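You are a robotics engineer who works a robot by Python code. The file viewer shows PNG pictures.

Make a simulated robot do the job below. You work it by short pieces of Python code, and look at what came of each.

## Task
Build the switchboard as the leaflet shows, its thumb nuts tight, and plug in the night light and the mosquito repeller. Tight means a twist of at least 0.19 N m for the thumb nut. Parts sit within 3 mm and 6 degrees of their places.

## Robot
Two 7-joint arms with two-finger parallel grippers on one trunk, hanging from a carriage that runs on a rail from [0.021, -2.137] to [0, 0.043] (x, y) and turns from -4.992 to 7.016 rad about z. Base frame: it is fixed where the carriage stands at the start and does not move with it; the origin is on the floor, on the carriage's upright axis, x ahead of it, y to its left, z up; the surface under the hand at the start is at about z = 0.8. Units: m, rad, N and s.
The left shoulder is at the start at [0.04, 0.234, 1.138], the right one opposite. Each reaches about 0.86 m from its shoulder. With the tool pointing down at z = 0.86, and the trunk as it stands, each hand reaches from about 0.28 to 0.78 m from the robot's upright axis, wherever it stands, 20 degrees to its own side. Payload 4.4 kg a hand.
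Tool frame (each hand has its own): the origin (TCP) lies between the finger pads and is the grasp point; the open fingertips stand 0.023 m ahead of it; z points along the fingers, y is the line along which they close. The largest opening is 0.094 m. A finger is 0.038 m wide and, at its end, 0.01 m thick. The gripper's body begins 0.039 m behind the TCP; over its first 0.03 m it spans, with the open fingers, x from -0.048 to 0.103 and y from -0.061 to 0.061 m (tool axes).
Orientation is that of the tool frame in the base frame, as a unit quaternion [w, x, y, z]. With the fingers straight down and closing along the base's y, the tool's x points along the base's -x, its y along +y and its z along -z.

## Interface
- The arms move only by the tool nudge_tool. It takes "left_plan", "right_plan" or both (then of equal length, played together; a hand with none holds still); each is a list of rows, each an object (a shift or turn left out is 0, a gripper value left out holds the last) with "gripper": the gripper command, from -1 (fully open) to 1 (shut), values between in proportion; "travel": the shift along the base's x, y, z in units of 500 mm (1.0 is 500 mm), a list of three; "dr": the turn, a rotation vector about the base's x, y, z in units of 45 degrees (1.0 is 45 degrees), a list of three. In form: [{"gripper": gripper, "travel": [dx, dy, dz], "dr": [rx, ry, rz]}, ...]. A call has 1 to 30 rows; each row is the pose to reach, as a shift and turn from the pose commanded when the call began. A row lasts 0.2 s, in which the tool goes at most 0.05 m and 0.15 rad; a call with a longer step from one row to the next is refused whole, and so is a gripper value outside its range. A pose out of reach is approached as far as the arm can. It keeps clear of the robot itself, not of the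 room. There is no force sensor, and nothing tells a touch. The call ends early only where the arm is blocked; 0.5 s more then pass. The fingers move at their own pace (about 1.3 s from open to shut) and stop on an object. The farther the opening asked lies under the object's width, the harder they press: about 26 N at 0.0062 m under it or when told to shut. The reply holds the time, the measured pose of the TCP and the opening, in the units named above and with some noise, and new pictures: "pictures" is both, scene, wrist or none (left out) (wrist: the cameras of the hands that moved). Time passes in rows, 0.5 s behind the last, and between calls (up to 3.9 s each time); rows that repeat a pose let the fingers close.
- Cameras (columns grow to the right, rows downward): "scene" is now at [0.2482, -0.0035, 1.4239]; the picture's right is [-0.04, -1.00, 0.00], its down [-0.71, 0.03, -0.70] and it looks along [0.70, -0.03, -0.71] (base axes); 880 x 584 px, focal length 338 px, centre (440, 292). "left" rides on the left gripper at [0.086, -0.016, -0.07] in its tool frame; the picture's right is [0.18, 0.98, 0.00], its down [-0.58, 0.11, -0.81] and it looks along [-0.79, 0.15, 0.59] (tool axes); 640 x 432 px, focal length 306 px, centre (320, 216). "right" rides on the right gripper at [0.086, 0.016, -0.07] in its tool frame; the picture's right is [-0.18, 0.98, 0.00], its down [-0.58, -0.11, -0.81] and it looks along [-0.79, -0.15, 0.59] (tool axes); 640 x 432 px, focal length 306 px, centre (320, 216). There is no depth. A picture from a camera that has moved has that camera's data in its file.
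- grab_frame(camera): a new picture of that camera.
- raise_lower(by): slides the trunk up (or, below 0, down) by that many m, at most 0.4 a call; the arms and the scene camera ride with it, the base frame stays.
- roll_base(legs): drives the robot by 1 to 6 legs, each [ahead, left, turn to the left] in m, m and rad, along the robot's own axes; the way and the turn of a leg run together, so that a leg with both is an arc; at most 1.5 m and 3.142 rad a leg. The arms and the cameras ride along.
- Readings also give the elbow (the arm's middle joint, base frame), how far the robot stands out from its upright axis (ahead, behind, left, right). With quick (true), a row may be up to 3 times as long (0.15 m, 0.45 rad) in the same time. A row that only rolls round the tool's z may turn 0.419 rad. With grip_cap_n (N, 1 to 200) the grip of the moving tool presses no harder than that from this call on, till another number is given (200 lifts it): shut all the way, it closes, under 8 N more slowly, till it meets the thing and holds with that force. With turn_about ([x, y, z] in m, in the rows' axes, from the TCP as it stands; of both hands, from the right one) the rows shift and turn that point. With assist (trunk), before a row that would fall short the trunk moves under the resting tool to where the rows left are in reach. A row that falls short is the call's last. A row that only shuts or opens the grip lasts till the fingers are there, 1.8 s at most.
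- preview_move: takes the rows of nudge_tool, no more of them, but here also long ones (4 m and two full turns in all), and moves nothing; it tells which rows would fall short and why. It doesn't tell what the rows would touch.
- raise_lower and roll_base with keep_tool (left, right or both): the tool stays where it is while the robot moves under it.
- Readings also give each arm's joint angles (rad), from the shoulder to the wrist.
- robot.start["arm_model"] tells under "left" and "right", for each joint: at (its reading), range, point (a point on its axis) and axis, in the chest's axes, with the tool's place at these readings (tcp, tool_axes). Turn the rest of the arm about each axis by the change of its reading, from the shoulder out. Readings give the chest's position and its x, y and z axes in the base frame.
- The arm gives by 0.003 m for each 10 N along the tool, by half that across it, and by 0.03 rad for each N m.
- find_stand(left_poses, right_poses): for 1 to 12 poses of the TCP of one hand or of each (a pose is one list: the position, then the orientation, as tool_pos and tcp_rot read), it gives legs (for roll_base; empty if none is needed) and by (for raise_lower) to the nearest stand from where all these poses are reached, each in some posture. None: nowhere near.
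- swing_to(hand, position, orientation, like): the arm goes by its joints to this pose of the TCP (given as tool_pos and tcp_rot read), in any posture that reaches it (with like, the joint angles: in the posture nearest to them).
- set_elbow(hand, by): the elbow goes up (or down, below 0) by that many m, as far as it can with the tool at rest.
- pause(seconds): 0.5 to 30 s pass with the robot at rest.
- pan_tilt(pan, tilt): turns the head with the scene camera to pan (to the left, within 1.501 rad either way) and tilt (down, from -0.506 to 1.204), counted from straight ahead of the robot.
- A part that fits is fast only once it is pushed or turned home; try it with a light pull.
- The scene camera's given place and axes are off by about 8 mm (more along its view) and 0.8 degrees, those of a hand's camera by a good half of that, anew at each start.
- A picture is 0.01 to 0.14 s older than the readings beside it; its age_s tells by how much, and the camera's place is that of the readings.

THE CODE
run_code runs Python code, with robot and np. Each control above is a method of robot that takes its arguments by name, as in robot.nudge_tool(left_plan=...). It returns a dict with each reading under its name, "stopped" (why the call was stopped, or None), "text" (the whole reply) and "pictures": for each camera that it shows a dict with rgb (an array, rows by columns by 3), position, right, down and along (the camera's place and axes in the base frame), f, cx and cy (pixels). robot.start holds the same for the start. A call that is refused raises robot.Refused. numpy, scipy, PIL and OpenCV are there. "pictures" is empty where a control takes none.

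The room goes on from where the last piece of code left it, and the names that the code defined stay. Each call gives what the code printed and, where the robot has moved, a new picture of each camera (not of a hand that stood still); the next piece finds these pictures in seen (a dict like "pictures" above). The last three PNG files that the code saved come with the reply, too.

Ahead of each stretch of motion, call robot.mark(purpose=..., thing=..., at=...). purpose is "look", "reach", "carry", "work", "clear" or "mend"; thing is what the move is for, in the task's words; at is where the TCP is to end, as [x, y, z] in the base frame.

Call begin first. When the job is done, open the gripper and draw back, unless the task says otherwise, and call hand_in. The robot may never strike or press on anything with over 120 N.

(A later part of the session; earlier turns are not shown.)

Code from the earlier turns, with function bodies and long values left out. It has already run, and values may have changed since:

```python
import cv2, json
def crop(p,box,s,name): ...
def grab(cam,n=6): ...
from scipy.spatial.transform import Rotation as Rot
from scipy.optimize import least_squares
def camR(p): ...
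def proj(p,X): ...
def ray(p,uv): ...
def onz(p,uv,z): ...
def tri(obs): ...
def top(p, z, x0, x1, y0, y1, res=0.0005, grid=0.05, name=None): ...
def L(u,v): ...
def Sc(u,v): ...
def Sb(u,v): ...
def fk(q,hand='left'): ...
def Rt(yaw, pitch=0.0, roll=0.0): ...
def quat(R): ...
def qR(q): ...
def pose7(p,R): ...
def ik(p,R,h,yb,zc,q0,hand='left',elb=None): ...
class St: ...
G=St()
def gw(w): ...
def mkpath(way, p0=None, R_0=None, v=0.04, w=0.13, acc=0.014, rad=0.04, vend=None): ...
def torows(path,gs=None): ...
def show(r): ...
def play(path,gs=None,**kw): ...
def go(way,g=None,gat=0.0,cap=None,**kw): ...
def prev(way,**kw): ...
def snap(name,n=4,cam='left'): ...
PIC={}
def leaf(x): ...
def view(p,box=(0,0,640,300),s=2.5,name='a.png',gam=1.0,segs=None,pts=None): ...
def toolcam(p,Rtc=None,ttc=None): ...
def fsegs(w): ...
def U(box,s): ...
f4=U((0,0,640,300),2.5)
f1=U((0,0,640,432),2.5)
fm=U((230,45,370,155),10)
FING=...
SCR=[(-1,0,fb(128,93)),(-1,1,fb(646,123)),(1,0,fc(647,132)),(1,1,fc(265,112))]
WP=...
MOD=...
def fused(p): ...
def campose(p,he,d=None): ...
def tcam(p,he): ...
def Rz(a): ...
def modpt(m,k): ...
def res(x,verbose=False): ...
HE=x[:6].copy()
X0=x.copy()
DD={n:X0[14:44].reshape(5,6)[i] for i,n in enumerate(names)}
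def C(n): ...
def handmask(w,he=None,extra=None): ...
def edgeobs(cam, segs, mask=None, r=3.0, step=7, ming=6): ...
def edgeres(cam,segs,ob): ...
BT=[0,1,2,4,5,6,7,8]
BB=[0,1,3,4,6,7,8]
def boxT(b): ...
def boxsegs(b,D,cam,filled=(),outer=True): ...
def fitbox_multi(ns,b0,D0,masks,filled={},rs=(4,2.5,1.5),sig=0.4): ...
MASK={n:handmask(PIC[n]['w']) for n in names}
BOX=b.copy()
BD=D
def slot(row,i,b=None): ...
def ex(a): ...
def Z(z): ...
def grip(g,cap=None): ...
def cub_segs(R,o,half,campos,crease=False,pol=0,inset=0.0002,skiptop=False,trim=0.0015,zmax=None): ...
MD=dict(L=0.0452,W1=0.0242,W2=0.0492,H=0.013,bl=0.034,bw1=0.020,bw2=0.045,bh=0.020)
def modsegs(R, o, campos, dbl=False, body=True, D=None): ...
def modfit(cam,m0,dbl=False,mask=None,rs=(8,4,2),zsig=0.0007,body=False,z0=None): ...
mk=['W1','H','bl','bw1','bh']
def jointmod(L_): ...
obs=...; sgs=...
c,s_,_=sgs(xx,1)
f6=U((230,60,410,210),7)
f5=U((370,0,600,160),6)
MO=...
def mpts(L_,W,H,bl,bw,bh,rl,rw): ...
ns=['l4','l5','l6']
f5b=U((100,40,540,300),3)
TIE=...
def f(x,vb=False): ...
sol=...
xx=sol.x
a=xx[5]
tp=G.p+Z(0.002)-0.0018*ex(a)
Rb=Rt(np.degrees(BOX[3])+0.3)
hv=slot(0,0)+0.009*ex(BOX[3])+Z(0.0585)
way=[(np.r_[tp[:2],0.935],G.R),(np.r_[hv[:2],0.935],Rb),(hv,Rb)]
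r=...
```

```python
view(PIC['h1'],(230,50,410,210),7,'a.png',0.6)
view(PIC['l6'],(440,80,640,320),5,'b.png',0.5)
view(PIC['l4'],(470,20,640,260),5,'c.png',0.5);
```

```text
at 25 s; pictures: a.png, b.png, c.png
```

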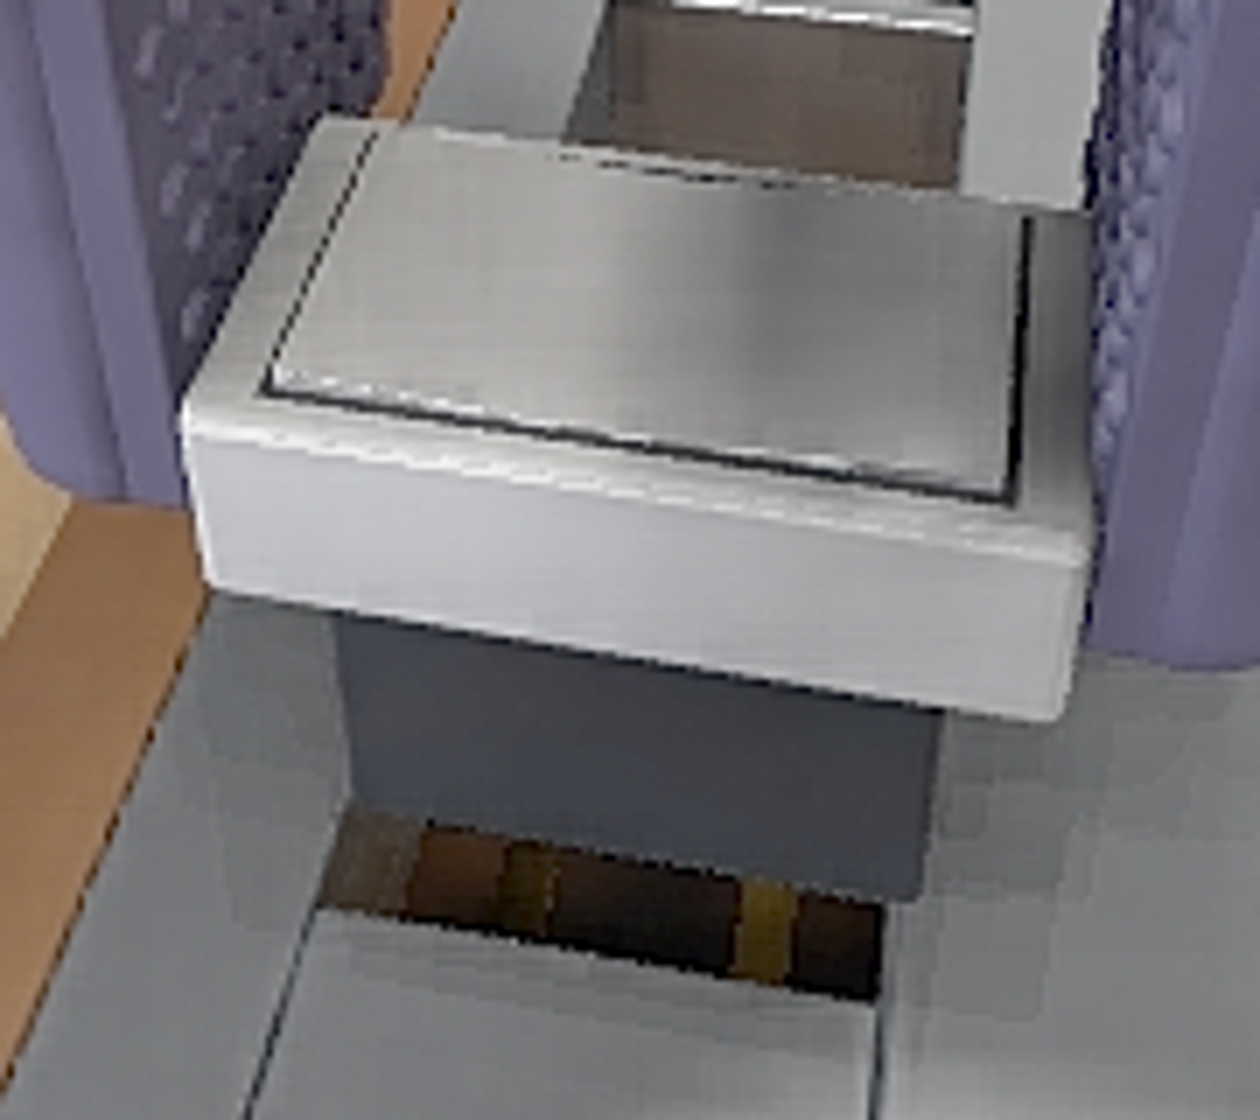

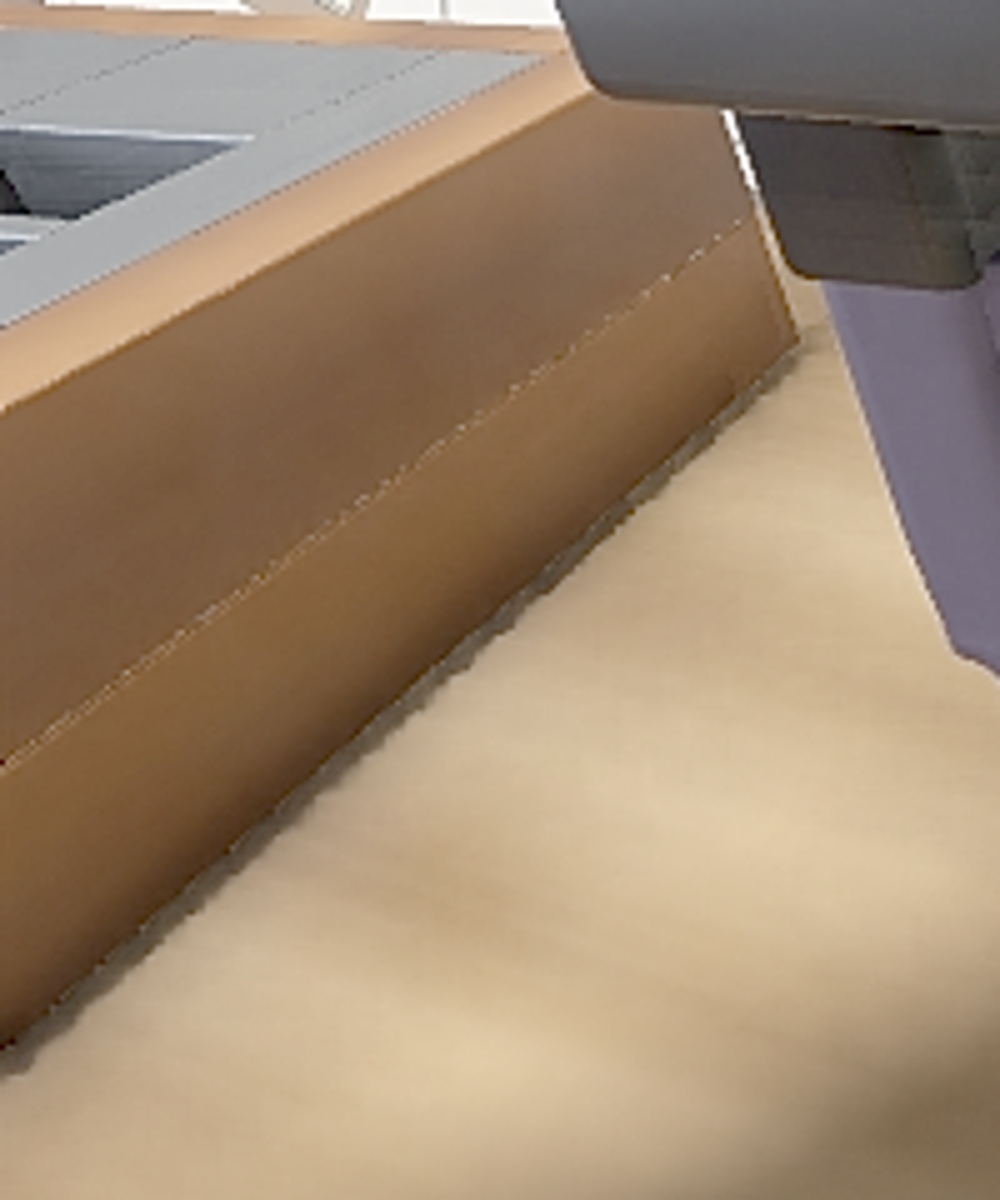

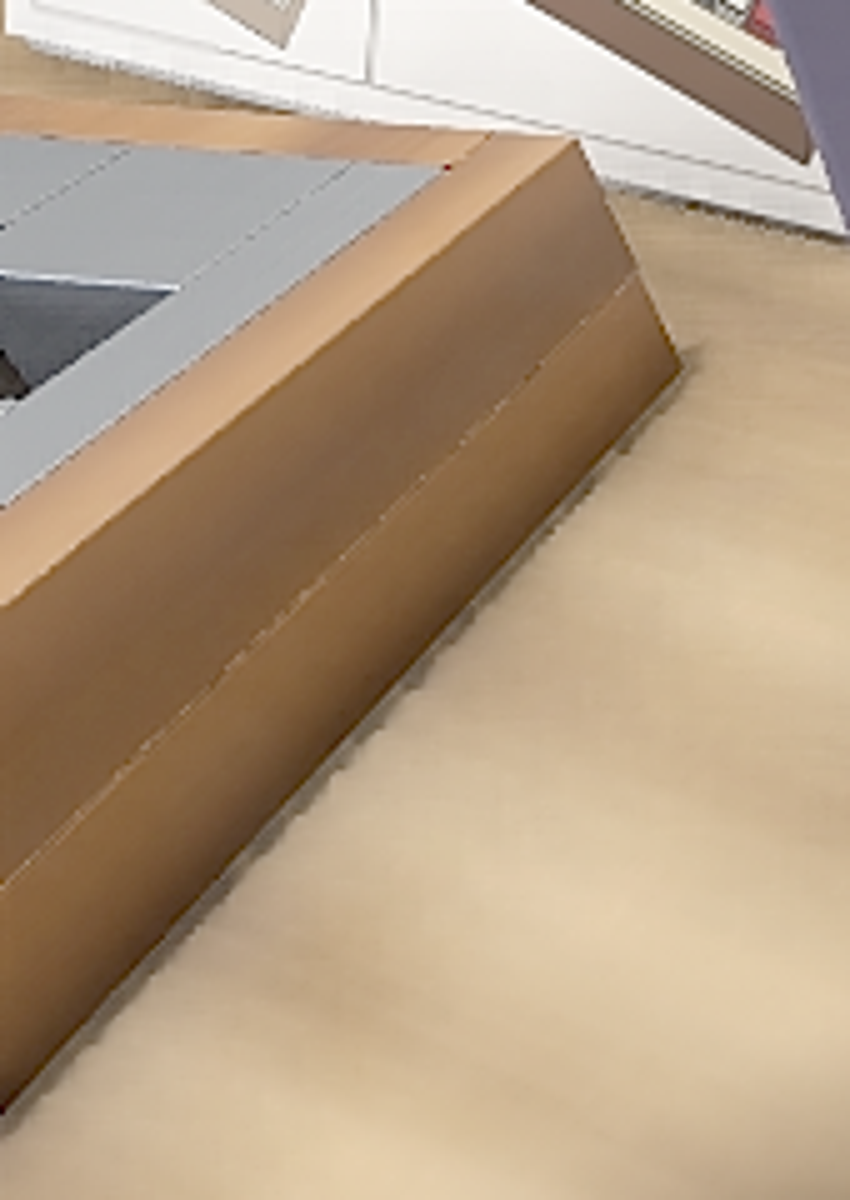

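```python
class Par:
    def __init__(s): s.i={}; s.x=[]; s.pri=[]
    def add(s,k,v,sig=None,mean=None):
        v=np.atleast_1d(np.array(v,float)); s.i[k]=slice(len(s.x),len(s.x)+len(v)); s.x+=list(v)
        if sig is not None: s.pri.append((k,v.copy() if mean is None else np.array(mean,float),np.array(sig,float)))
    def get(s,x): return {k:(x[i] if i.stop-i.start>1 else x[i.start]) for k,i in s.i.items()}
    def prior(s,v): return [np.atleast_1d((v[k]-m)/sg) for k,m,sg in s.pri]
def linedist(cam,A,B,uv):
    a,b=proj(cam,np.array([A,B])); d=(b-a)/np.linalg.norm(b-a); return (uv-a)@np.array([-d[1],d[0]])
fh=U((230,50,410,210),7); f6b=U((440,80,640,320),5); f4c=U((470,20,640,260),5); fh3=U((100,0,600,300),3)
MO['h1']=[('FL',fh(322,112)),('NL',fh(178,420)),('NR',fh(1092,556)),('NLb',fh(208,585)),('NRb',fh(1062,725)),('BL',fh(353,808)),('BR',fh(917,906)),('rNL',fh(259,392)),('rNR',fh(1018,504))]
FING2=FING+[(0.0441,-1,'top',fh3(1113,152)),(0.0441,1,'top',fh3(582,98)),(0.0441,1,'ft',fh3(737,305)),(0.06,-1,'nt',U((180,60,460,260),5)(1145,727)),(0.06,1,'nt',U((180,60,460,260),5)(281,599)),(0.06,1,'ft',U((180,60,460,260),5)(446,295))]
WP2={k:list(v) for k,v in WP.items() if k!='FRt'}; WP2['nut']+=[('l5',f5b(78,340)),('h1',np.array([46.3,213.5]))]; WP2['lBR']+=[('l5',f5b(835,287))]; WP2['hole']=TIE['hole']
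WP2['nut']=WP2['nut'][:-1]
BP=[('l4','oFRt',f4c(578,138)),('l4','oFRb',f4c(684,366)),('l4','sFR',f4c(450,166)),('l4','slot',f4c(180,289)),('l6','oFRb',f6b(799,340)),('l6','sFR',f6b(545,57)),('l6','slot',f6b(252,138)),
('l0','oNLt',L(68,820)),('l0','oNRt',L(757,796)),('l0','oNLb',L(113,898)),('l0','oNRb',L(755,877)),('l0','oFRt',L(722,97)),('l1','oFRt',f1(746,585))]
BL_=[('l4','oNRt','oFRt',f4c(0,608)),('l4','oNRb','oFRb',f4c(0,1112)),('l4','sNR','sFR',f4c(0,507)),('l6','oNRt','oFRt',f6b(0,412)),('l6','oNRt','oFRt',f6b(590,92)),('l6','oNRb','oFRb',f6b(0,1050)),('l6','sNR','sFR',f6b(0,328))]
def heldhull(h,dbl=False):
    W=MD['W2' if dbl else 'W1']/2+0.001; bw=MD['bw2' if dbl else 'bw1']/2+0.001
    return [[(h[0]+a*W,b*0.0235,h[2]+c) for a in(-1,1) for b in(-1,1) for c in(0,0.0135)],[(h[0]+a*bw,b*0.0175,h[2]+c) for a in(-1,1) for b in(-1,1) for c in(0,0.036)]]
MASK['h1']=handmask(0.0441,extra=heldhull([0.009,0,0.0125]))
allp=['l0','l1','l2','l3','l4','l5','l6','h1']
P=Par(); P.add('he',HE,[0.003]*3+[0.006]*3,[0.0864,-0.0162,-0.0704,0,0,0]); P.add('fg',X0[6:14],[0.0005,0.0004,0.002,1,1,1,1,1],[0.019,0.023,0,0,0,0,0,0])
for n in allp: P.add('d'+n,np.zeros(6),[0.0005]*3+[0.0017]*3)
P.add('box',BOX); P.add('P',0.025,0.00004)
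for k in ['V','Ws','T','t','Li','Wi','Lo','Wo']: P.add(k,BD[k],0.002)
P.add('zt',0.802); P.add('md',xx[7:15]); P.add('m0',xx[0:3]); P.add('m1',xx[3:6]); P.add('mh',[0.009,0,0.0125,0,0],[1,0.0003,1,0.01,0.004])
for k in WP2: P.add('w'+k,tri([(C(n),uv) for n,uv in WP2[k]])[0])
Rflip=np.diag([-1.,1,-1])
def gres(x,obs,pre,vb=False):
    v=P.get(x); r=P.prior(v); he=v['he']; cams={n:campose(PIC[n],he,v['d'+n]) for n in allp}; tc=tcam(PIC['l0'],he); fx,fz,fbias,ftop,sx,sz,sa,sb=v['fg']; rf=[]
    for w,sy,k,uv in FING2:
        y=sy*(w/2+fbias); rf.append(proj(tc,{'nt':(fx,y,fz),'ft':(-fx,y,fz),'top':(fx,y,ftop)}[k])-uv)
    for sy,k,uv in SCR: rf.append(proj(tc,(sx,sy*(sa,sb)[k],sz))-uv)
    r.append(np.ravel(rf)/0.7)
    rw=[proj(cams[n],v['w'+k])-uv for k in WP2 for n,uv in WP2[k]]; r.append(np.ravel(rw)/0.4)
    D={k:v[k] for k in BD}; R,o=boxT(v['box']); hb=v['zt']-o[2]; a,b=D['Lo']/2,D['Wo']/2
    bp={'oFRt':(a,-b,0),'oFRb':(a,-b,hb),'oNRt':(-a,-b,0),'oNRb':(-a,-b,hb),'oNLt':(-a,b,0),'oNLb':(-a,b,hb),'sFR':(D['Li']/2,-D['Wi']/2,0),'sNR':(-D['Li']/2,-D['Wi']/2,0),'slot':(4*D['P']-D['T']/2,-D['V']-D['Ws']/2,0)}
    bp={k:o+R@np.array(q) for k,q in bp.items()}
    rb=np.r_[np.ravel([proj(cams[n],bp[k])-uv for n,k,uv in BP]),[linedist(cams[n],bp[k2]*0.6+bp[k1]*0.4,bp[k2],uv) for n,k1,k2,uv in BL_]]; r.append(rb/0.5)
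    Pm=mpts(*v['md']); zt=v['zt']+v['md'][2]+v['md'][5]; rm=[]
    for n in ['l4','l5','l6']:
        q=v['m0' if n=='l4' else 'm1']; rm+=[proj(cams[n],np.array([q[0],q[1],zt])+Rz(q[2])@np.array(Pm[k]))-uv for k,uv in MO[n]]
    h=v['mh']; Rh=Rot.from_rotvec([0,h[3],h[4]]).as_matrix()@Rflip; rm+=[proj(tc,h[:3]+Rh@np.array(Pm[k]))-uv for k,uv in MO['h1']]; r.append(np.ravel(rm)/0.5)
    r.append([(0.8489-h[2]-zt)/0.0006])
    for n in obs:
        e=edgeres(cams[n],boxsegs(v['box'],D,pre[n]),obs[n])/0.5; r.append(e/(1+(e/1.5)**2)**0.3)
        if vb: print(n,len(e),np.median(abs(e))*0.5)
    if vb: print('fing',np.round(rf,1).tolist(),'\nw',np.round(rw,1).tolist(),'\nbox',rb.round(1),'\nmod',np.round(rm,1).tolist())
    return np.concatenate(r)
xg=np.array(P.x)
for r_ in (6,3,1.5):
    v=P.get(xg); D={k:v[k] for k in BD}; pre={n:campose(PIC[n],v['he'],v['d'+n]) for n in ['l0','l1','l2','h1']}
    obs={n:edgeobs(pre[n],boxsegs(v['box'],D,pre[n]),MASK[n],r_ if n=='h1' else min(r_,2)) for n in pre}
    sol=least_squares(gres,xg,args=(obs,pre),x_scale=0.001,max_nfev=8); xg=sol.x
gres(xg,obs,pre,True); v=P.get(xg); sd=P.get(np.sqrt(np.diag(np.linalg.inv(sol.jac.T@sol.jac))))
for k in v: print(k,np.round(v[k]*1000,2),np.round(sd[k]*1000,2) if k in('he','md','mh','zt','box') else '')
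D={k:v[k] for k in BD}; c=campose(PIC['h1'],v['he'],v['dh1'])
view(c,(40,0,480,290),3.5,'a.png',0.7,[a[:2] for a in boxsegs(v['box'],D,c)],[o[2] for o in obs['h1']]);
```

```text
l0 150 0.08580280928655404
l1 167 0.07324375374269178
l2 166 0.07615285774200167
h1 155 0.07041307995628802
fing [[0.5, -0.5], [-0.1, -0.6], [-0.2, 0.1], [-0.3, -0.2], [0.5, 0.3], [0.1, -0.5], [0.9, 0.4], [-0.1, 0.5], [-0.3, 0.0], [-1.5, 0.4], [0.1, -0.1], [0.4, 1.9], [-0.6, 0.1], [0.0, -2.0], [0.5, 1.0], [0.2, -0.9], [-0.8, 0.1], [0.6, 0.3], [0.0, 0.0], [-0.0, 0.3], [0.0, -0.3], [-0.0, -0.1]] 
w [[0.2, -0.2], [0.0, 0.2], [-0.2, -0.2], [-0.1, 0.1], [0.1, -0.1], [0.0, -0.4], [0.5, -0.1], [-0.3, 0.5], [-0.1, 0.1], [-0.2, 0.3], [0.1, -0.2], [0.1, -0.2], [0.1, -0.2], [-0.0, -0.1], [-0.3, 0.3], [0.1, -0.3], [0.1, -0.2], [0.1, 0.1], [-0.1, -0.0], [0.1, -0.1], [0.0, 0.0], [-0.2, -0.2], [0.1, 0.2], [-0.0, -0.0], [0.1, 0.0], [-0.0, -0.1]] 
box [ 0.3  0.2 -0.  -0.3 -0.  -0.1 -0.2  0.3  0.3 -0.3 -0.9  0.1  0.4 -0.8  0.6  0.2 -0.3 -0.1 -0.  -0.2 -0.1 -0.  -0.   0.6 -0.6  0.6  0.2 -0.3 -0.3  0.4  0.2
  0.2 -0.4] 
mod [[-0.6, 0.3], [0.2, 0.4], [-0.1, 0.3], [0.0, 0.1], [0.2, -0.2], [0.5, 0.4], [-0.1, -0.5], [0.2, -0.5], [-0.5, -0.3], [0.1, -0.2], [-0.1, -0.3], [-0.4, -0.4], [1.2, -0.1], [-0.8, 0.3], [-0.2, -0.2], [0.3, 0.3], [0.1, 0.5], [1.2, 0.9], [0.1, -0.4], [-1.0, -0.3], [-0.3, -0.1], [0.2, -0.9], [-0.3, 0.9], [0.6, 0.0], [0.0, 0.9], [-0.1, -0.1], [-0.1, 0.0], [0.2, 0.1], [-0.1, -0.1], [0.7, -0.3], [-0.1, -0.6], [-0.8, -0.3], [-0.1, 0.3], [0.2, 0.6], [-0.3, 0.6], [-0.0, -0.6], [0.3, -0.1], [-0.3, 0.1], [0.2, 0.1], [0.4, -0.5], [-0.2, -0.4]]
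he [ 86.08 -13.08 -66.06  -0.4   -4.41  -1.01] [0.44 0.15 0.58 0.78 1.03 1.23]
fg [ 18.29  22.8    0.88 -28.98  25.6  -48.41  21.78  39.65] 
dl0 [-0.09 -0.52  0.02 -1.02  0.27  0.62] 
dl1 [ 0.4   0.56 -0.62  0.02  0.65 -0.5 ] 
dl2 [ 0.13  0.3   0.1  -1.44 -1.1   1.19] 
dl3 [-0.49  0.   -0.42  0.09  1.14 -0.07] 
dl4 [ 0.27 -0.28  0.16 -0.29 -0.79 -0.46] 
dl5 [-0.59 -0.56 -0.75  1.68  0.02  0.91] 
dl6 [ 0.72  0.19  0.47 -0.17  1.49 -0.4 ] 
dh1 [-0.35  0.3   0.49  0.18 -0.34 -1.21] 
box [720.69 338.85 847.65 218.11] [0.53 0.31 0.63 1.29]
P 25.01 
V 40.04 
Ws 35.64 
T 3.66 
t 0.7 
Li 256.04 
Wi 143.83 
Lo 274.88 
Wo 169.54 
zt 802.56 0.67
md [43.54 23.38 13.08 32.54 18.58 21.6  36.7  19.84] [0.14 0.11 0.12 0.17 0.19 0.18 0.15 0.14]
m0 [841.46 100.61 170.85] 
m1 [800.21 133.49 165.13] 
mh [ 9.24 -0.32 12.44  4.12  0.58] [0.51 0.11 0.66 4.96 2.68]
wnut [837.72 195.46 820.65] 
wlBR [908.51  91.76 806.57] 
wlnut [932.3  128.43 844.4 ] 
wlknob [940.16 185.74 858.58] 
wl8knob [981.36 150.62 920.44] 
wwin1 [830.36   8.21 829.82] 
whole [894.35  24.9  827.98]
at 25 s; pictures: a.png
```

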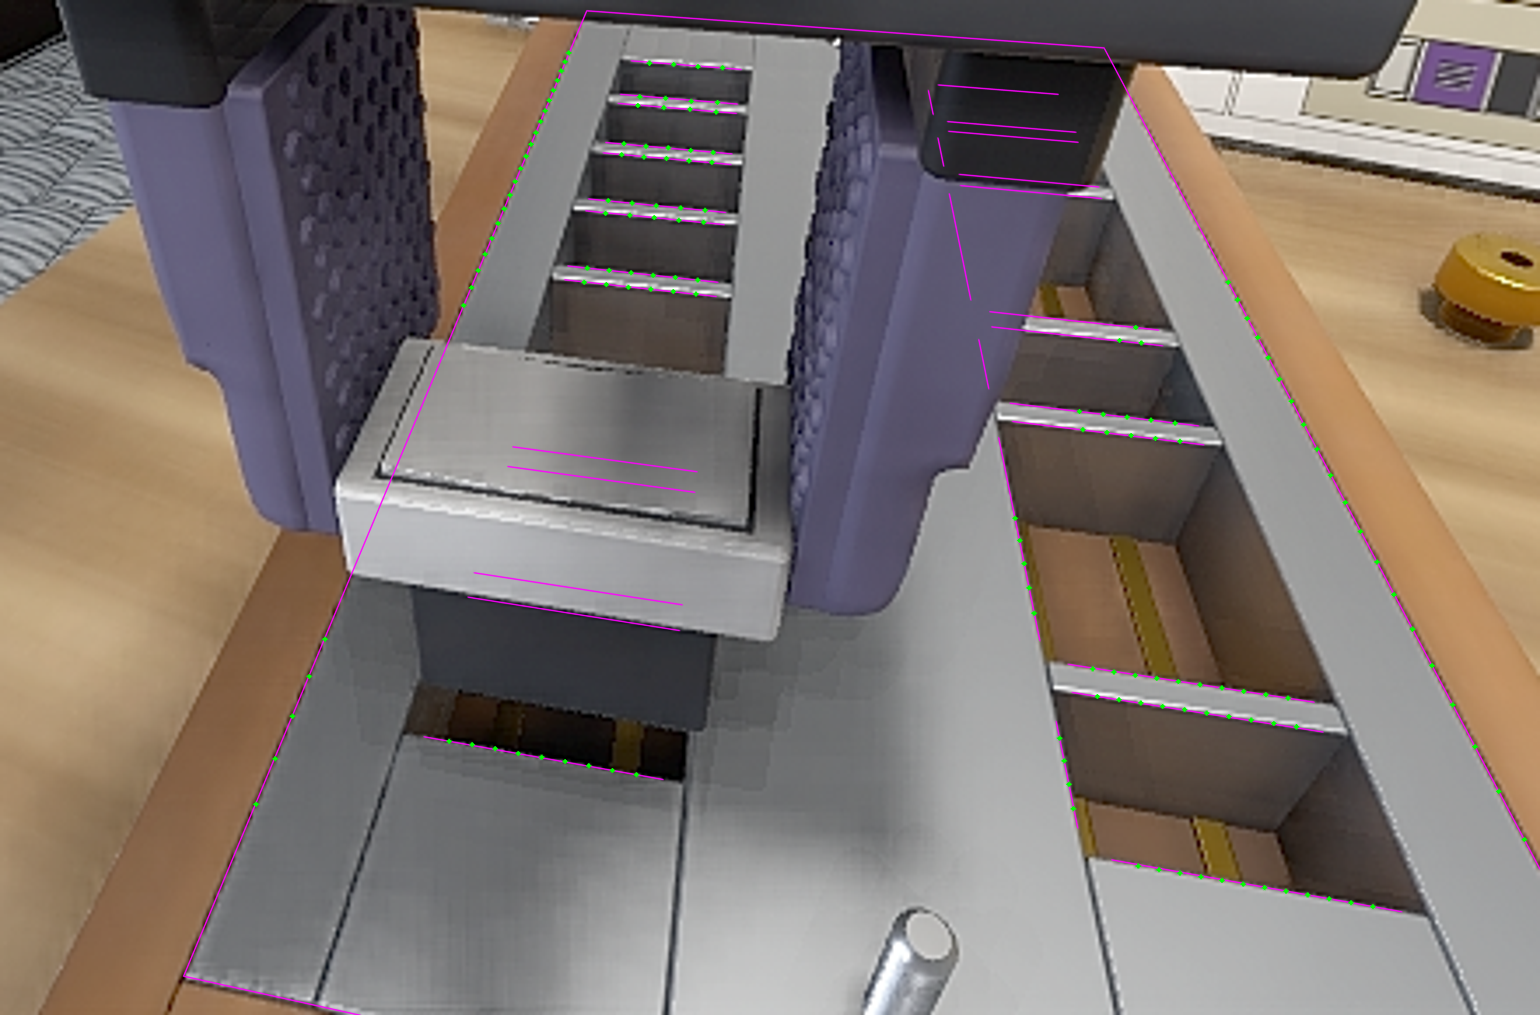

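```python
HE=v['he'].copy(); BOX=v['box'].copy(); BD.update({k:float(v[k]) for k in BD}); BD['P']=0.025; ZT=v['zt']; MDv=v['md'].copy()
for n in allp: DD[n]=v['d'+n].copy()
c=C('h1'); h=v['mh']; Rh=c['R']@Rot.from_rotvec([0,h[3],h[4]]).as_matrix()@Rflip; topc=c['t']+c['R']@h[:3]; bot=topc-Rh[:,2]*0.0347
Rbx,_=boxT(BOX); e=Rbx.T@(bot-slot(0,0)); rv=Rot.from_matrix(Rbx.T@Rh).as_rotvec(); print('bottom rel slot mm',e*1000,'rot deg',np.degrees(rv),'tool-cmd',(c['t']-G.p)*1000)
```

```text
bottom rel slot mm [-1.8562 -2.3844 12.1605] rot deg [ 0.127   0.0839 -0.138 ] tool-cmd [-0.6886 -1.9444 -0.8531]
at 25 s; pictures: none, as the robot has not moved
```

```python
FILLED=[]
def filledhulls(cam):
    m=np.zeros((432,640),np.uint8); R,o=boxT(BOX)
    def hull(P_):
        P_=np.array(P_); 
        if ((P_-cam['position'])@cam['along']).min()<0.01: return
        cv2.fillConvexPoly(m,cv2.convexHull(np.round(np.clip(proj(cam,P_),-5000,5000)).astype(np.int32)),1)
    for row,i in FILLED:
        bs=(BT,BB)[row]; w=(bs[i+1]-bs[i])*0.0125; s_=slot(row,i)
        hull([s_+R@np.array([a*w,b*0.0225,z]) for a in(-1,1) for b in(-1,1) for z in(0,0.014)])
    for u in(-0.114,0.114): hull([o+R@np.array([u+a*0.004,b*0.004,z]) for a in(-1,1) for b in(-1,1) for z in(0,0.022)])
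    return cv2.dilate(m,np.ones((5,5),np.uint8))
def locbox(n,mask,rs=(6,3,1.5),d0=None):
    p=PIC[n]; d=np.zeros(6) if d0 is None else np.array(d0,float)
    for r_ in rs:
        pre=campose(p,HE,d); sg=boxsegs(BOX,BD,pre,FILLED); ob=edgeobs(pre,sg,mask|filledhulls(pre),r_)
        def f(d):
            e=edgeres(campose(p,HE,d),sg,ob)/0.4; return np.r_[e/(1+(e/1.5)**2)**0.35,d[:3]/0.002,d[3:5]/0.002,d[5]/0.005]
        sol=least_squares(f,d,x_scale=0.001); d=sol.x
    DD[n]=d; e=edgeres(C(n),sg,ob); sd=np.sqrt(np.diag(np.linalg.inv(sol.jac.T@sol.jac)))
    print('locbox',(d*1000).round(2),'sd',(sd[:3]*1000).round(2),'n',len(e),'med %.2f, >1px: %d'%(np.median(abs(e)),(abs(e)>1).sum())); return sg,ob
def heldT(c,h):
    Rh=c['R']@Rot.from_rotvec([h[5] if len(h)>5 else 0,h[3],h[4]]).as_matrix()@Rflip; return Rh,c['t']+c['R']@h[:3]
def slotoff(n,h,row,i):
    c=C(n); Rh,topc=heldT(c,h); bot=topc-Rh[:,2]*0.0347; Rbx,_=boxT(BOX); e=Rbx.T@(bot-slot(row,i)); rv=Rot.from_matrix(Rbx.T@Rh).as_rotvec()
    print('bottom rel slot mm',(e*1000).round(2),'rot deg',np.degrees(rv).round(2),'tool-cmd',((c['t']-G.p)*1000).round(2)); return e,rv
tp=G.p-Rbx@np.array([e[0],e[1],e[2]-0.003])
r=go([(tp,G.R)],v=0.006,acc=0.006)
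p=snap('h2',4); sg,ob=locbox('h2',MASK['h1']); e,rv=slotoff('h2',h,0,0)
view(C('h2'),(200,30,440,220),6,'a.png',0.7,[a[:2] for a in sg],[o[2] for o in ob]);
```

```text
t 25.7 stopped None cmd [0.6363 0.3632 0.8987] err mm [-0.7 -1.8 -1.5] rot deg [ 0.24 -0.09 -0.33] w 0.0441 q [1.37, 2.396, -1.618, 1.756, 1.679, -1.363, 0.581] chest z 1.074
locbox [-0.02 -0.1   1.22  0.57 -0.18 -1.88] sd [0.05 0.08 0.09] n 156 med 0.09, >1px: 0
bottom rel slot mm [ 0.1  -0.02  3.81] rot deg [ 0.16  0.1  -0.17] tool-cmd [-0.56 -1.96 -0.04]
at 26 s; pictures: scene, left, a.png
```

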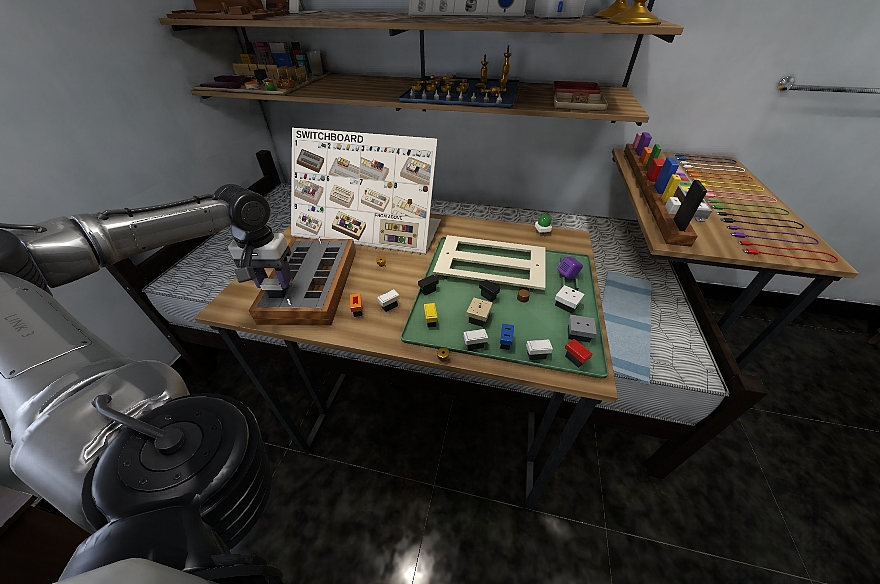

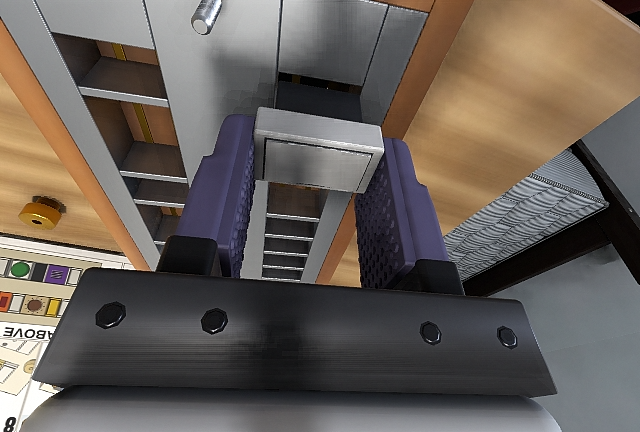

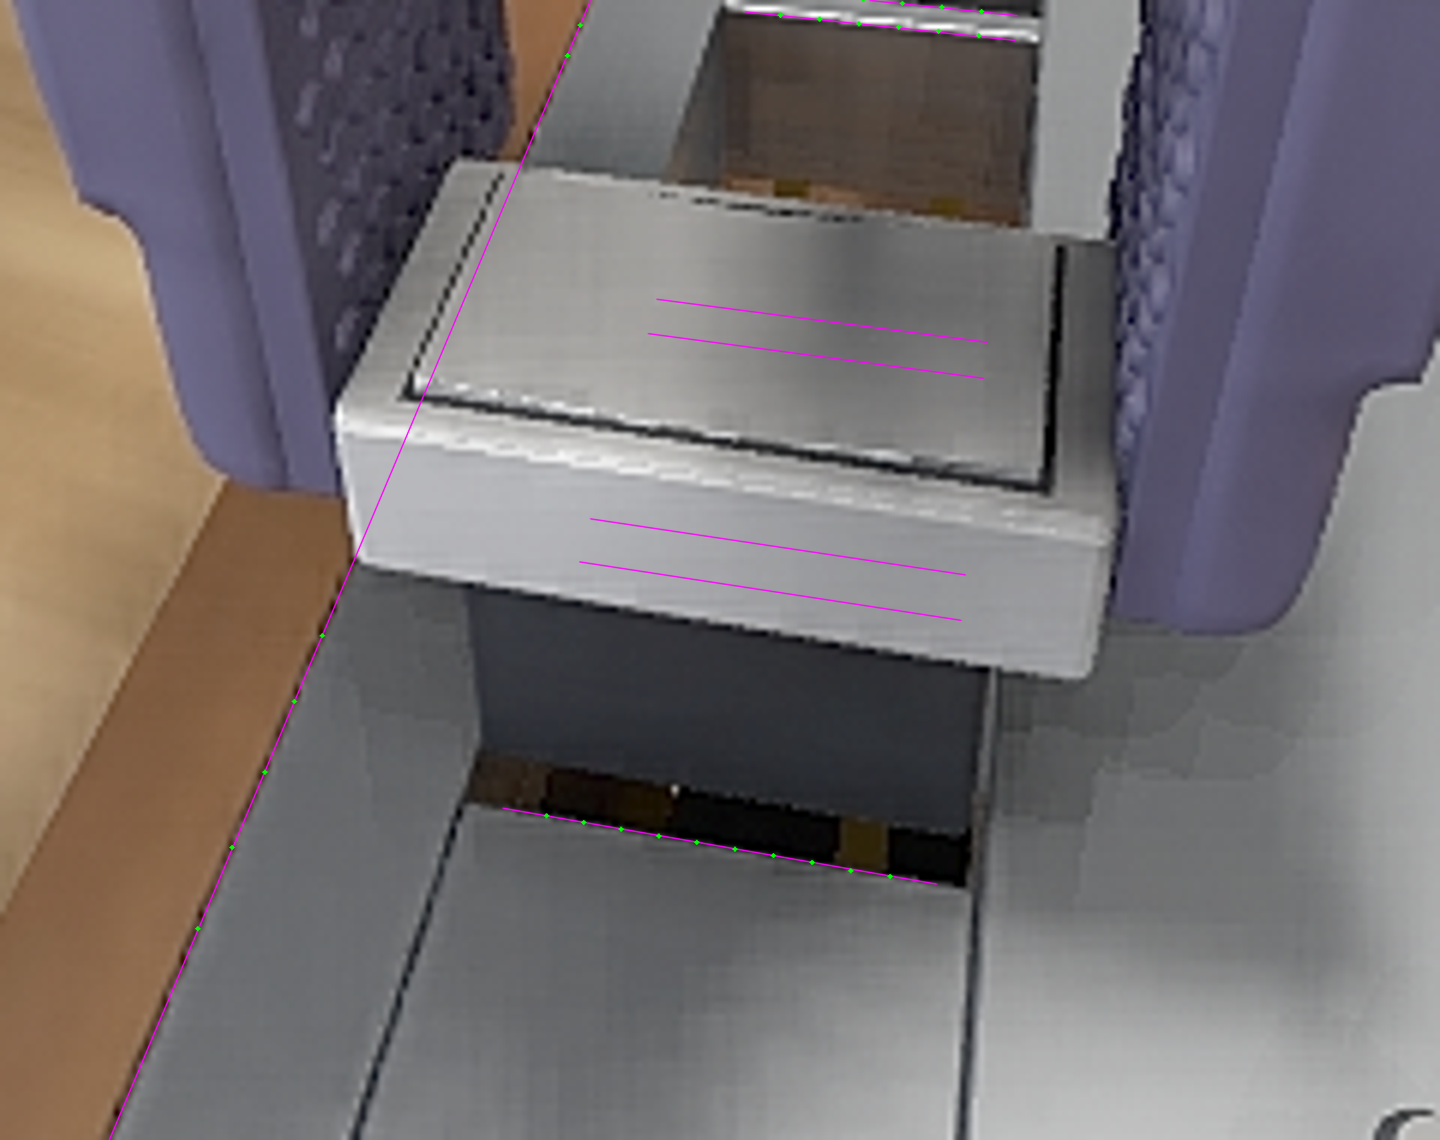

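```python
tp=G.p-Z(e[2]+0.0216+0.001)
robot.mark(purpose='carry',thing='white switch',at=list(map(float,tp)))
r=go([(tp,G.R)],v=0.008,acc=0.006,vend=0.003)
p=snap('h3',4); sg,ob=locbox('h3',MASK['h1']); e,rv=slotoff('h3',h,0,0)
view(C('h3'),(200,30,440,220),6,'a.png',0.7,[a[:2] for a in sg],[o[2] for o in ob]);
```

```text
t 27.2 stopped None cmd [0.6363 0.3632 0.8723] err mm [ 3.3 -0.5  8.9] rot deg [ 0.13 -0.1  -0.33] w 0.0442 q [1.408, 2.382, -1.669, 1.745, 1.651, -1.344, 0.583] chest z 1.0752
locbox [-0.22 -0.2   0.17 -0.16  0.99 -2.45] sd [0.05 0.06 0.08] n 139 med 0.11, >1px: 0
bottom rel slot mm [  3.76   0.28 -13.2 ] rot deg [ 0.03  0.16 -0.2 ] tool-cmd [ 2.97 -0.77  9.35]
at 27 s; pictures: scene, left, a.png
```

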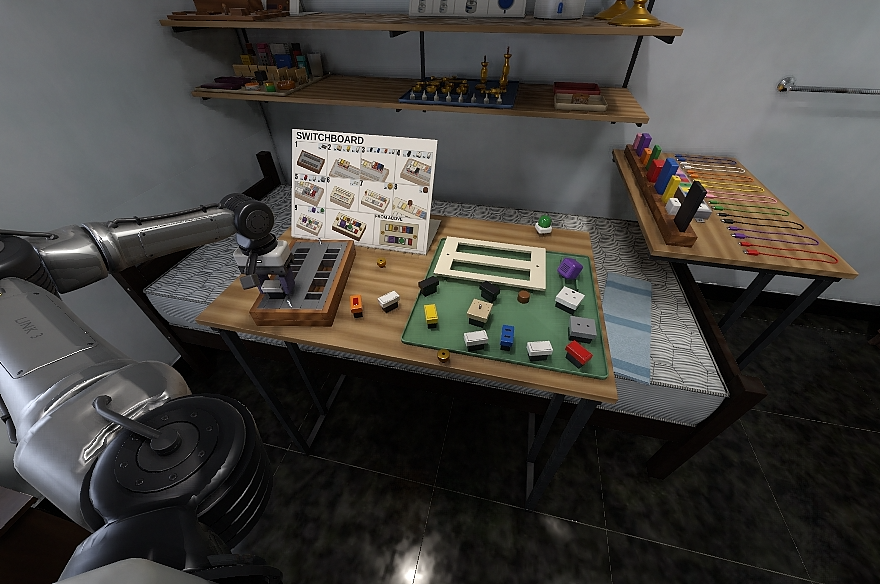

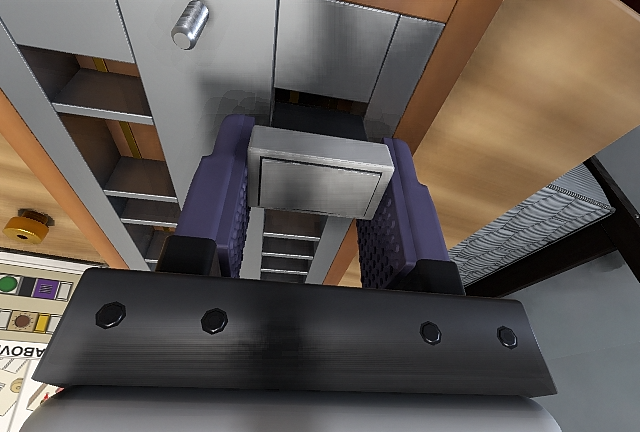

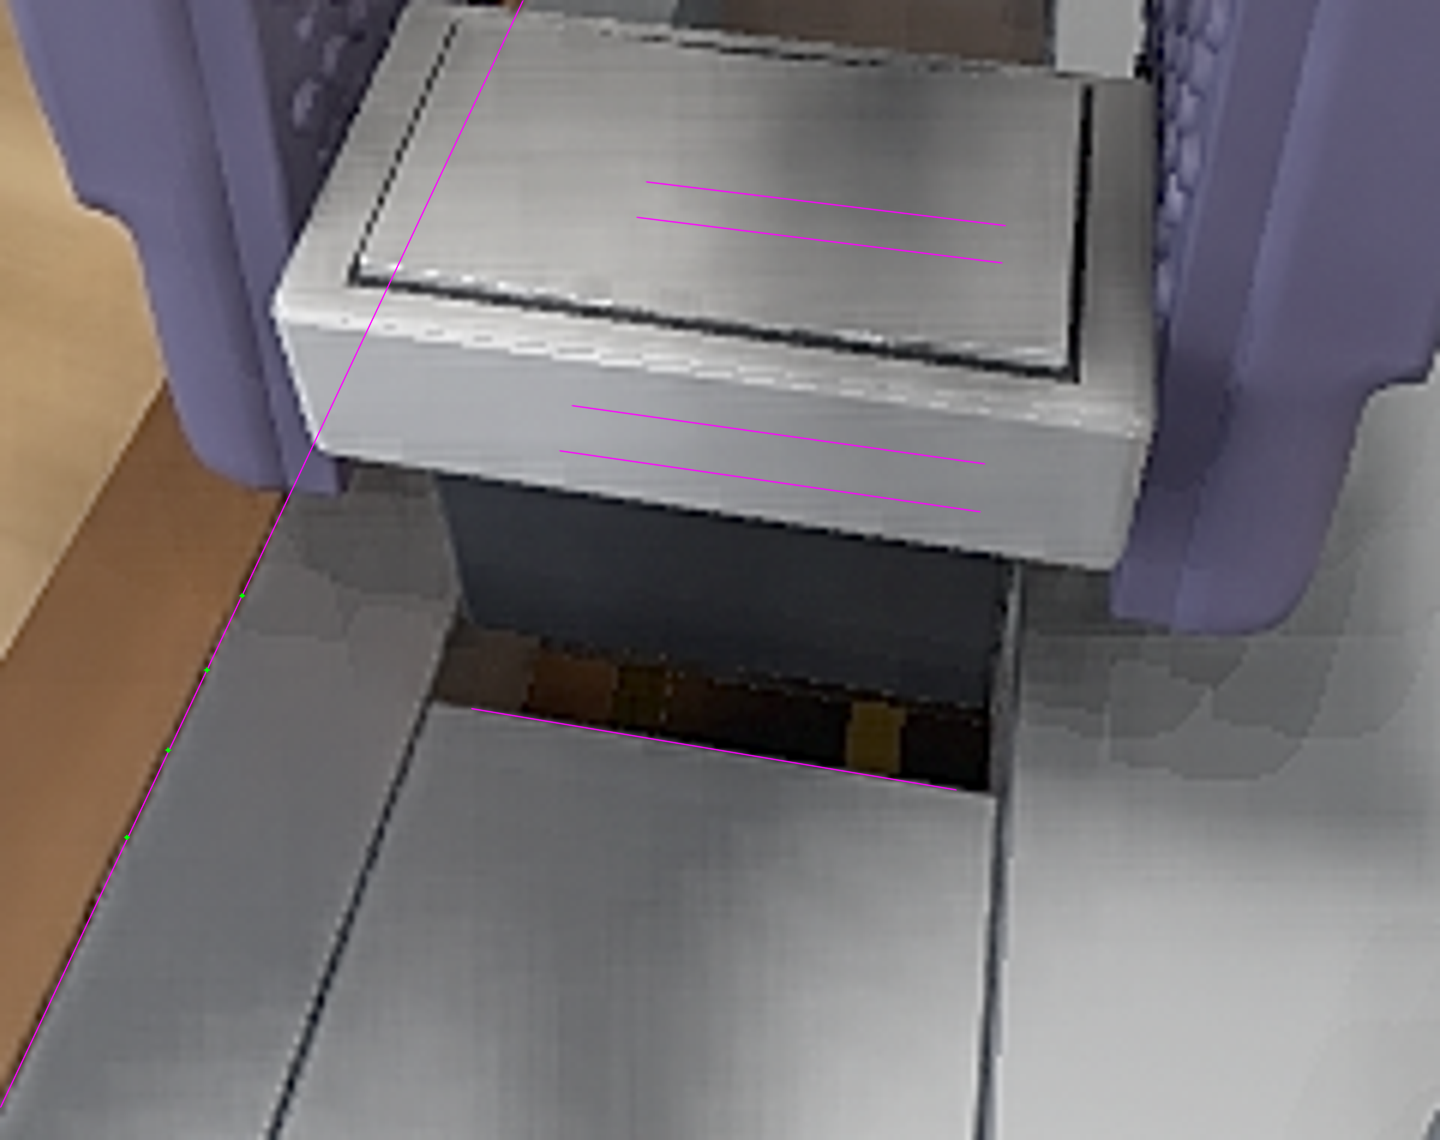

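```python
fq=view(PIC['h3'],(235,75,405,230),8,'a.png',0.45)
```

```text
at 27 s; pictures: a.png
```

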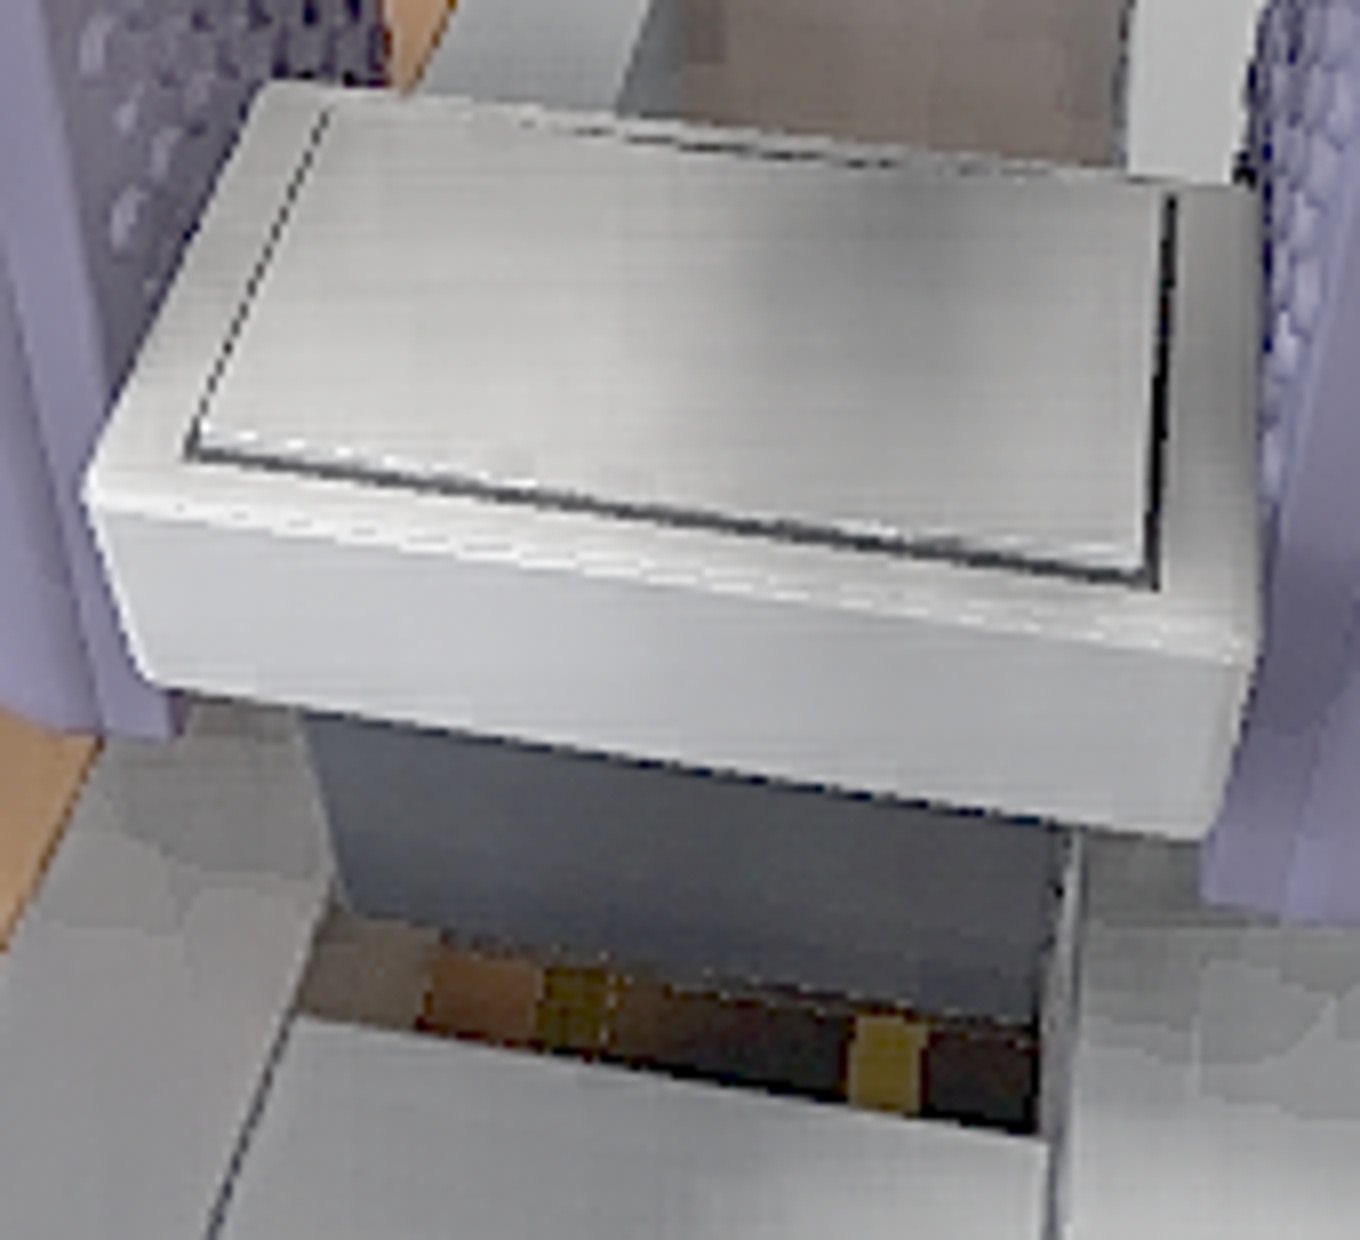

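```python
MO['h3']=[('FL',fq(268,76)),('NL',fq(78,495)),('NR',fq(1256,662)),('NLb',fq(148,682)),('NRb',fq(1212,845)),('BL',fq(352,914)),('BR',fq(1040,1030)),('rNL',fq(183,457)),('rNR',fq(1160,591))]
def heldpts(obs_,md,h0=(0.009,0,0.0125,0,0,0)):
    Pm=mpts(*md); tc=tcam(PIC['l0'],HE)
    def f(h):
        Rh=Rot.from_rotvec([h[5],h[3],h[4]]).as_matrix()@Rflip
        return np.r_[np.ravel([proj(tc,h[:3]+Rh@np.array(Pm[k]))-uv for k,uv in obs_])/0.5,h[4]/0.005,h[5]/0.01]
    so=least_squares(f,h0,x_scale=0.001); print('h',(so.x[:3]*1000).round(2),np.degrees(so.x[3:]).round(2),(so.fun*0.5).round(1)); return so.x
for sc in (1.0,1.015,1.034):
    md=MDv*sc; print('L',md[0]); Pm=mpts(*md); Pm['BFL']=(md[4]/2,md[3]/2,-md[2]-md[5])
    for n,m_ in (('h2','h1'),('h3','h3')):
        hh=heldpts(MO[m_],md); Rh,tc_=heldT(C(n),hh)
        print(n,{k:(Rbx.T@(tc_+Rh@np.array(Pm[k])-slot(0,0))*1000).round(1).tolist() for k in('BL','BR','BFL','BFR')})
```

```text
L 0.043543398459580676
h [ 9.14 -0.33 12.57] [ 0.34  0.03 -0.03] [-0.2  0.2  0.   0.6 -0.2  0.6 -0.1 -0.6  0.4 -0.1 -0.3  0.1  0.3  0.   0.3 -0.5 -0.2 -0.4  0.1 -0. ]
h2 {'BL': [-9.1, 16.3, 3.8], 'BR': [-9.2, -16.2, 3.7], 'BFL': [9.5, 16.2, 3.7], 'BFR': [9.4, -16.3, 3.6]}
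h [13.77 -0.42 -2.03] [-7.74  0.24  0.34] [-0.3  0.1 -0.3  0.5 -0.2  1.   0.5 -0.5 -0.1 -0.3 -0.1 -0.   0.5  0.4  0.2 -0.7 -0.1 -0.6  0.4  0.3]
h3 {'BL': [-5.1, 16.3, 0.3], 'BR': [-5.3, -16.2, 0.4], 'BFL': [13.4, 16.2, 2.8], 'BFR': [13.1, -16.4, 2.9]}
L 0.04419654943647438
h [ 7.99 -0.13 13.75] [ 0.34  0.03 -0.03] [-0.2  0.2  0.   0.6 -0.2  0.6 -0.1 -0.6  0.4 -0.1 -0.3  0.1  0.3  0.   0.3 -0.5 -0.2 -0.4  0.1 -0. ]
h2 {'BL': [-8.1, 16.7, 2.1], 'BR': [-8.2, -16.3, 2.0], 'BFL': [10.8, 16.7, 2.0], 'BFR': [10.7, -16.3, 1.9]}
h [12.69 -0.23 -1.07] [-7.73  0.24  0.34] [-0.3  0.1 -0.3  0.5 -0.2  1.   0.5 -0.5 -0.1 -0.3 -0.1 -0.   0.5  0.4  0.2 -0.7 -0.1 -0.6  0.4  0.3]
h3 {'BL': [-4.0, 16.7, -1.2], 'BR': [-4.3, -16.3, -1.1], 'BFL': [14.6, 16.6, 1.3], 'BFR': [14.4, -16.4, 1.5]}
L 0.04502387400720642
h [ 6.53  0.11 15.24] [ 0.35  0.03 -0.03] [-0.2  0.2  0.   0.6 -0.2  0.6 -0.1 -0.6  0.4 -0.1 -0.3  0.1  0.3  0.   0.3 -0.5 -0.2 -0.4  0.1 -0. ]
h2 {'BL': [-6.8, 17.3, -0.1], 'BR': [-6.9, -16.4, -0.2], 'BFL': [12.4, 17.2, -0.1], 'BFR': [12.3, -16.4, -0.2]}
h [11.31  0.01  0.15] [-7.73  0.24  0.34] [-0.3  0.1 -0.3  0.5 -0.2  1.   0.5 -0.5 -0.1 -0.3 -0.1 -0.   0.5  0.4  0.2 -0.7 -0.1 -0.6  0.4  0.3]
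h3 {'BL': [-2.7, 17.3, -3.1], 'BR': [-3.0, -16.4, -3.0], 'BFL': [16.3, 17.1, -0.5], 'BFR': [16.0, -16.5, -0.3]}
at 27 s; pictures: none, as the robot has not moved
```

```python
MDv2=MDv*1.024; print(MDv2); HT=MDv2[2]+MDv2[5]
hh=heldpts(MO['h3'],MDv2)
def slotoff(n,h,row,i):
    c=C(n); Rh,topc=heldT(c,h); bot=topc-Rh[:,2]*HT; Rbx,_=boxT(BOX); e=Rbx.T@(bot-slot(row,i)); rv=Rot.from_matrix(Rbx.T@Rh).as_rotvec()
    print('bottom rel slot mm',(e*1000).round(2),'rot deg',np.degrees(rv).round(2),'tool-cmd',((c['t']-G.p)*1000).round(2)); return e,rv
def cmdfor(n,h,topw,Rw,fixrot=True):
    # command that puts the held part's top centre at topw with rotation Rw, using picture n's offset between command and true pose
    c=C(n); pc,Rc=PIC[n]['cmd']; Rh=Rot.from_rotvec([h[5] if len(h)>5 else 0,h[3],h[4]]).as_matrix()@Rflip
    Rtool=Rw@Rh.T if fixrot else c['R']; t=topw-Rtool@h[:3]
    return t-(c['t']-pc), (Rc@c['R'].T)@Rtool
hh[4]=0.001; hh[5]=0
tp,Rr=cmdfor('h2',hh,slot(0,0)+Z(HT+0.002),Rbx); print(tp,G.p,np.degrees(Rot.from_matrix(Rr@G.R.T).as_rotvec()))
robot.mark(purpose='mend',thing='white switch',at=list(map(float,tp-Z(0.008))))
r=go([(G.p+Z(0.0135),G.R),(tp,Rr)],v=0.010,acc=0.006,w=0.06,rad=0.003)
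p=snap('h4',4); MASK['h4']=handmask(0.0441,extra=heldhull([0.012,0,-0.002])+heldhull([0.007,0,0.0])); sg,ob=locbox('h4',MASK['h4']); e,rv=slotoff('h4',hh,0,0)
Rh,tc_=heldT(C('h4'),hh); Pm=mpts(*MDv2)
view(C('h4'),(200,30,440,240),6,'a.png',0.6,[a[:2] for a in sg],[proj(C('h4'),tc_+Rh@np.array(q)) for k,q in Pm.items() if k not in('BFR','FRb')]);
```

```text
[0.0446 0.0239 0.0134 0.0333 0.019  0.0221 0.0376 0.0203]
h [12.04 -0.11 -0.49] [-7.73  0.24  0.34] [-0.3  0.1 -0.3  0.5 -0.2  1.   0.5 -0.5 -0.1 -0.3 -0.1 -0.   0.5  0.4  0.2 -0.7 -0.1 -0.6  0.4  0.3]
[0.6387 0.3637 0.8831] [0.6363 0.3632 0.8723] [-1.8949  7.6393  0.1808]
t 28.4 stopped None cmd [0.6387 0.3637 0.8831] err mm [ 0.4 -1.3  0.2] rot deg [ 0.01 -0.24 -0.37] w 0.0441 q [1.384, 2.33, -1.663, 1.655, 1.754, -1.447, 0.534] chest z 1.0769
locbox [-0.34 -0.03  0.1   0.13 -1.14  0.77] sd [0.04 0.07 0.09] n 112 med 0.10, >1px: 0
bottom rel slot mm [0.74 0.2  2.31] rot deg [-0.15 -0.14  0.18] tool-cmd [ 0.01 -1.51  0.29]
at 28 s; pictures: scene, left, a.png
```

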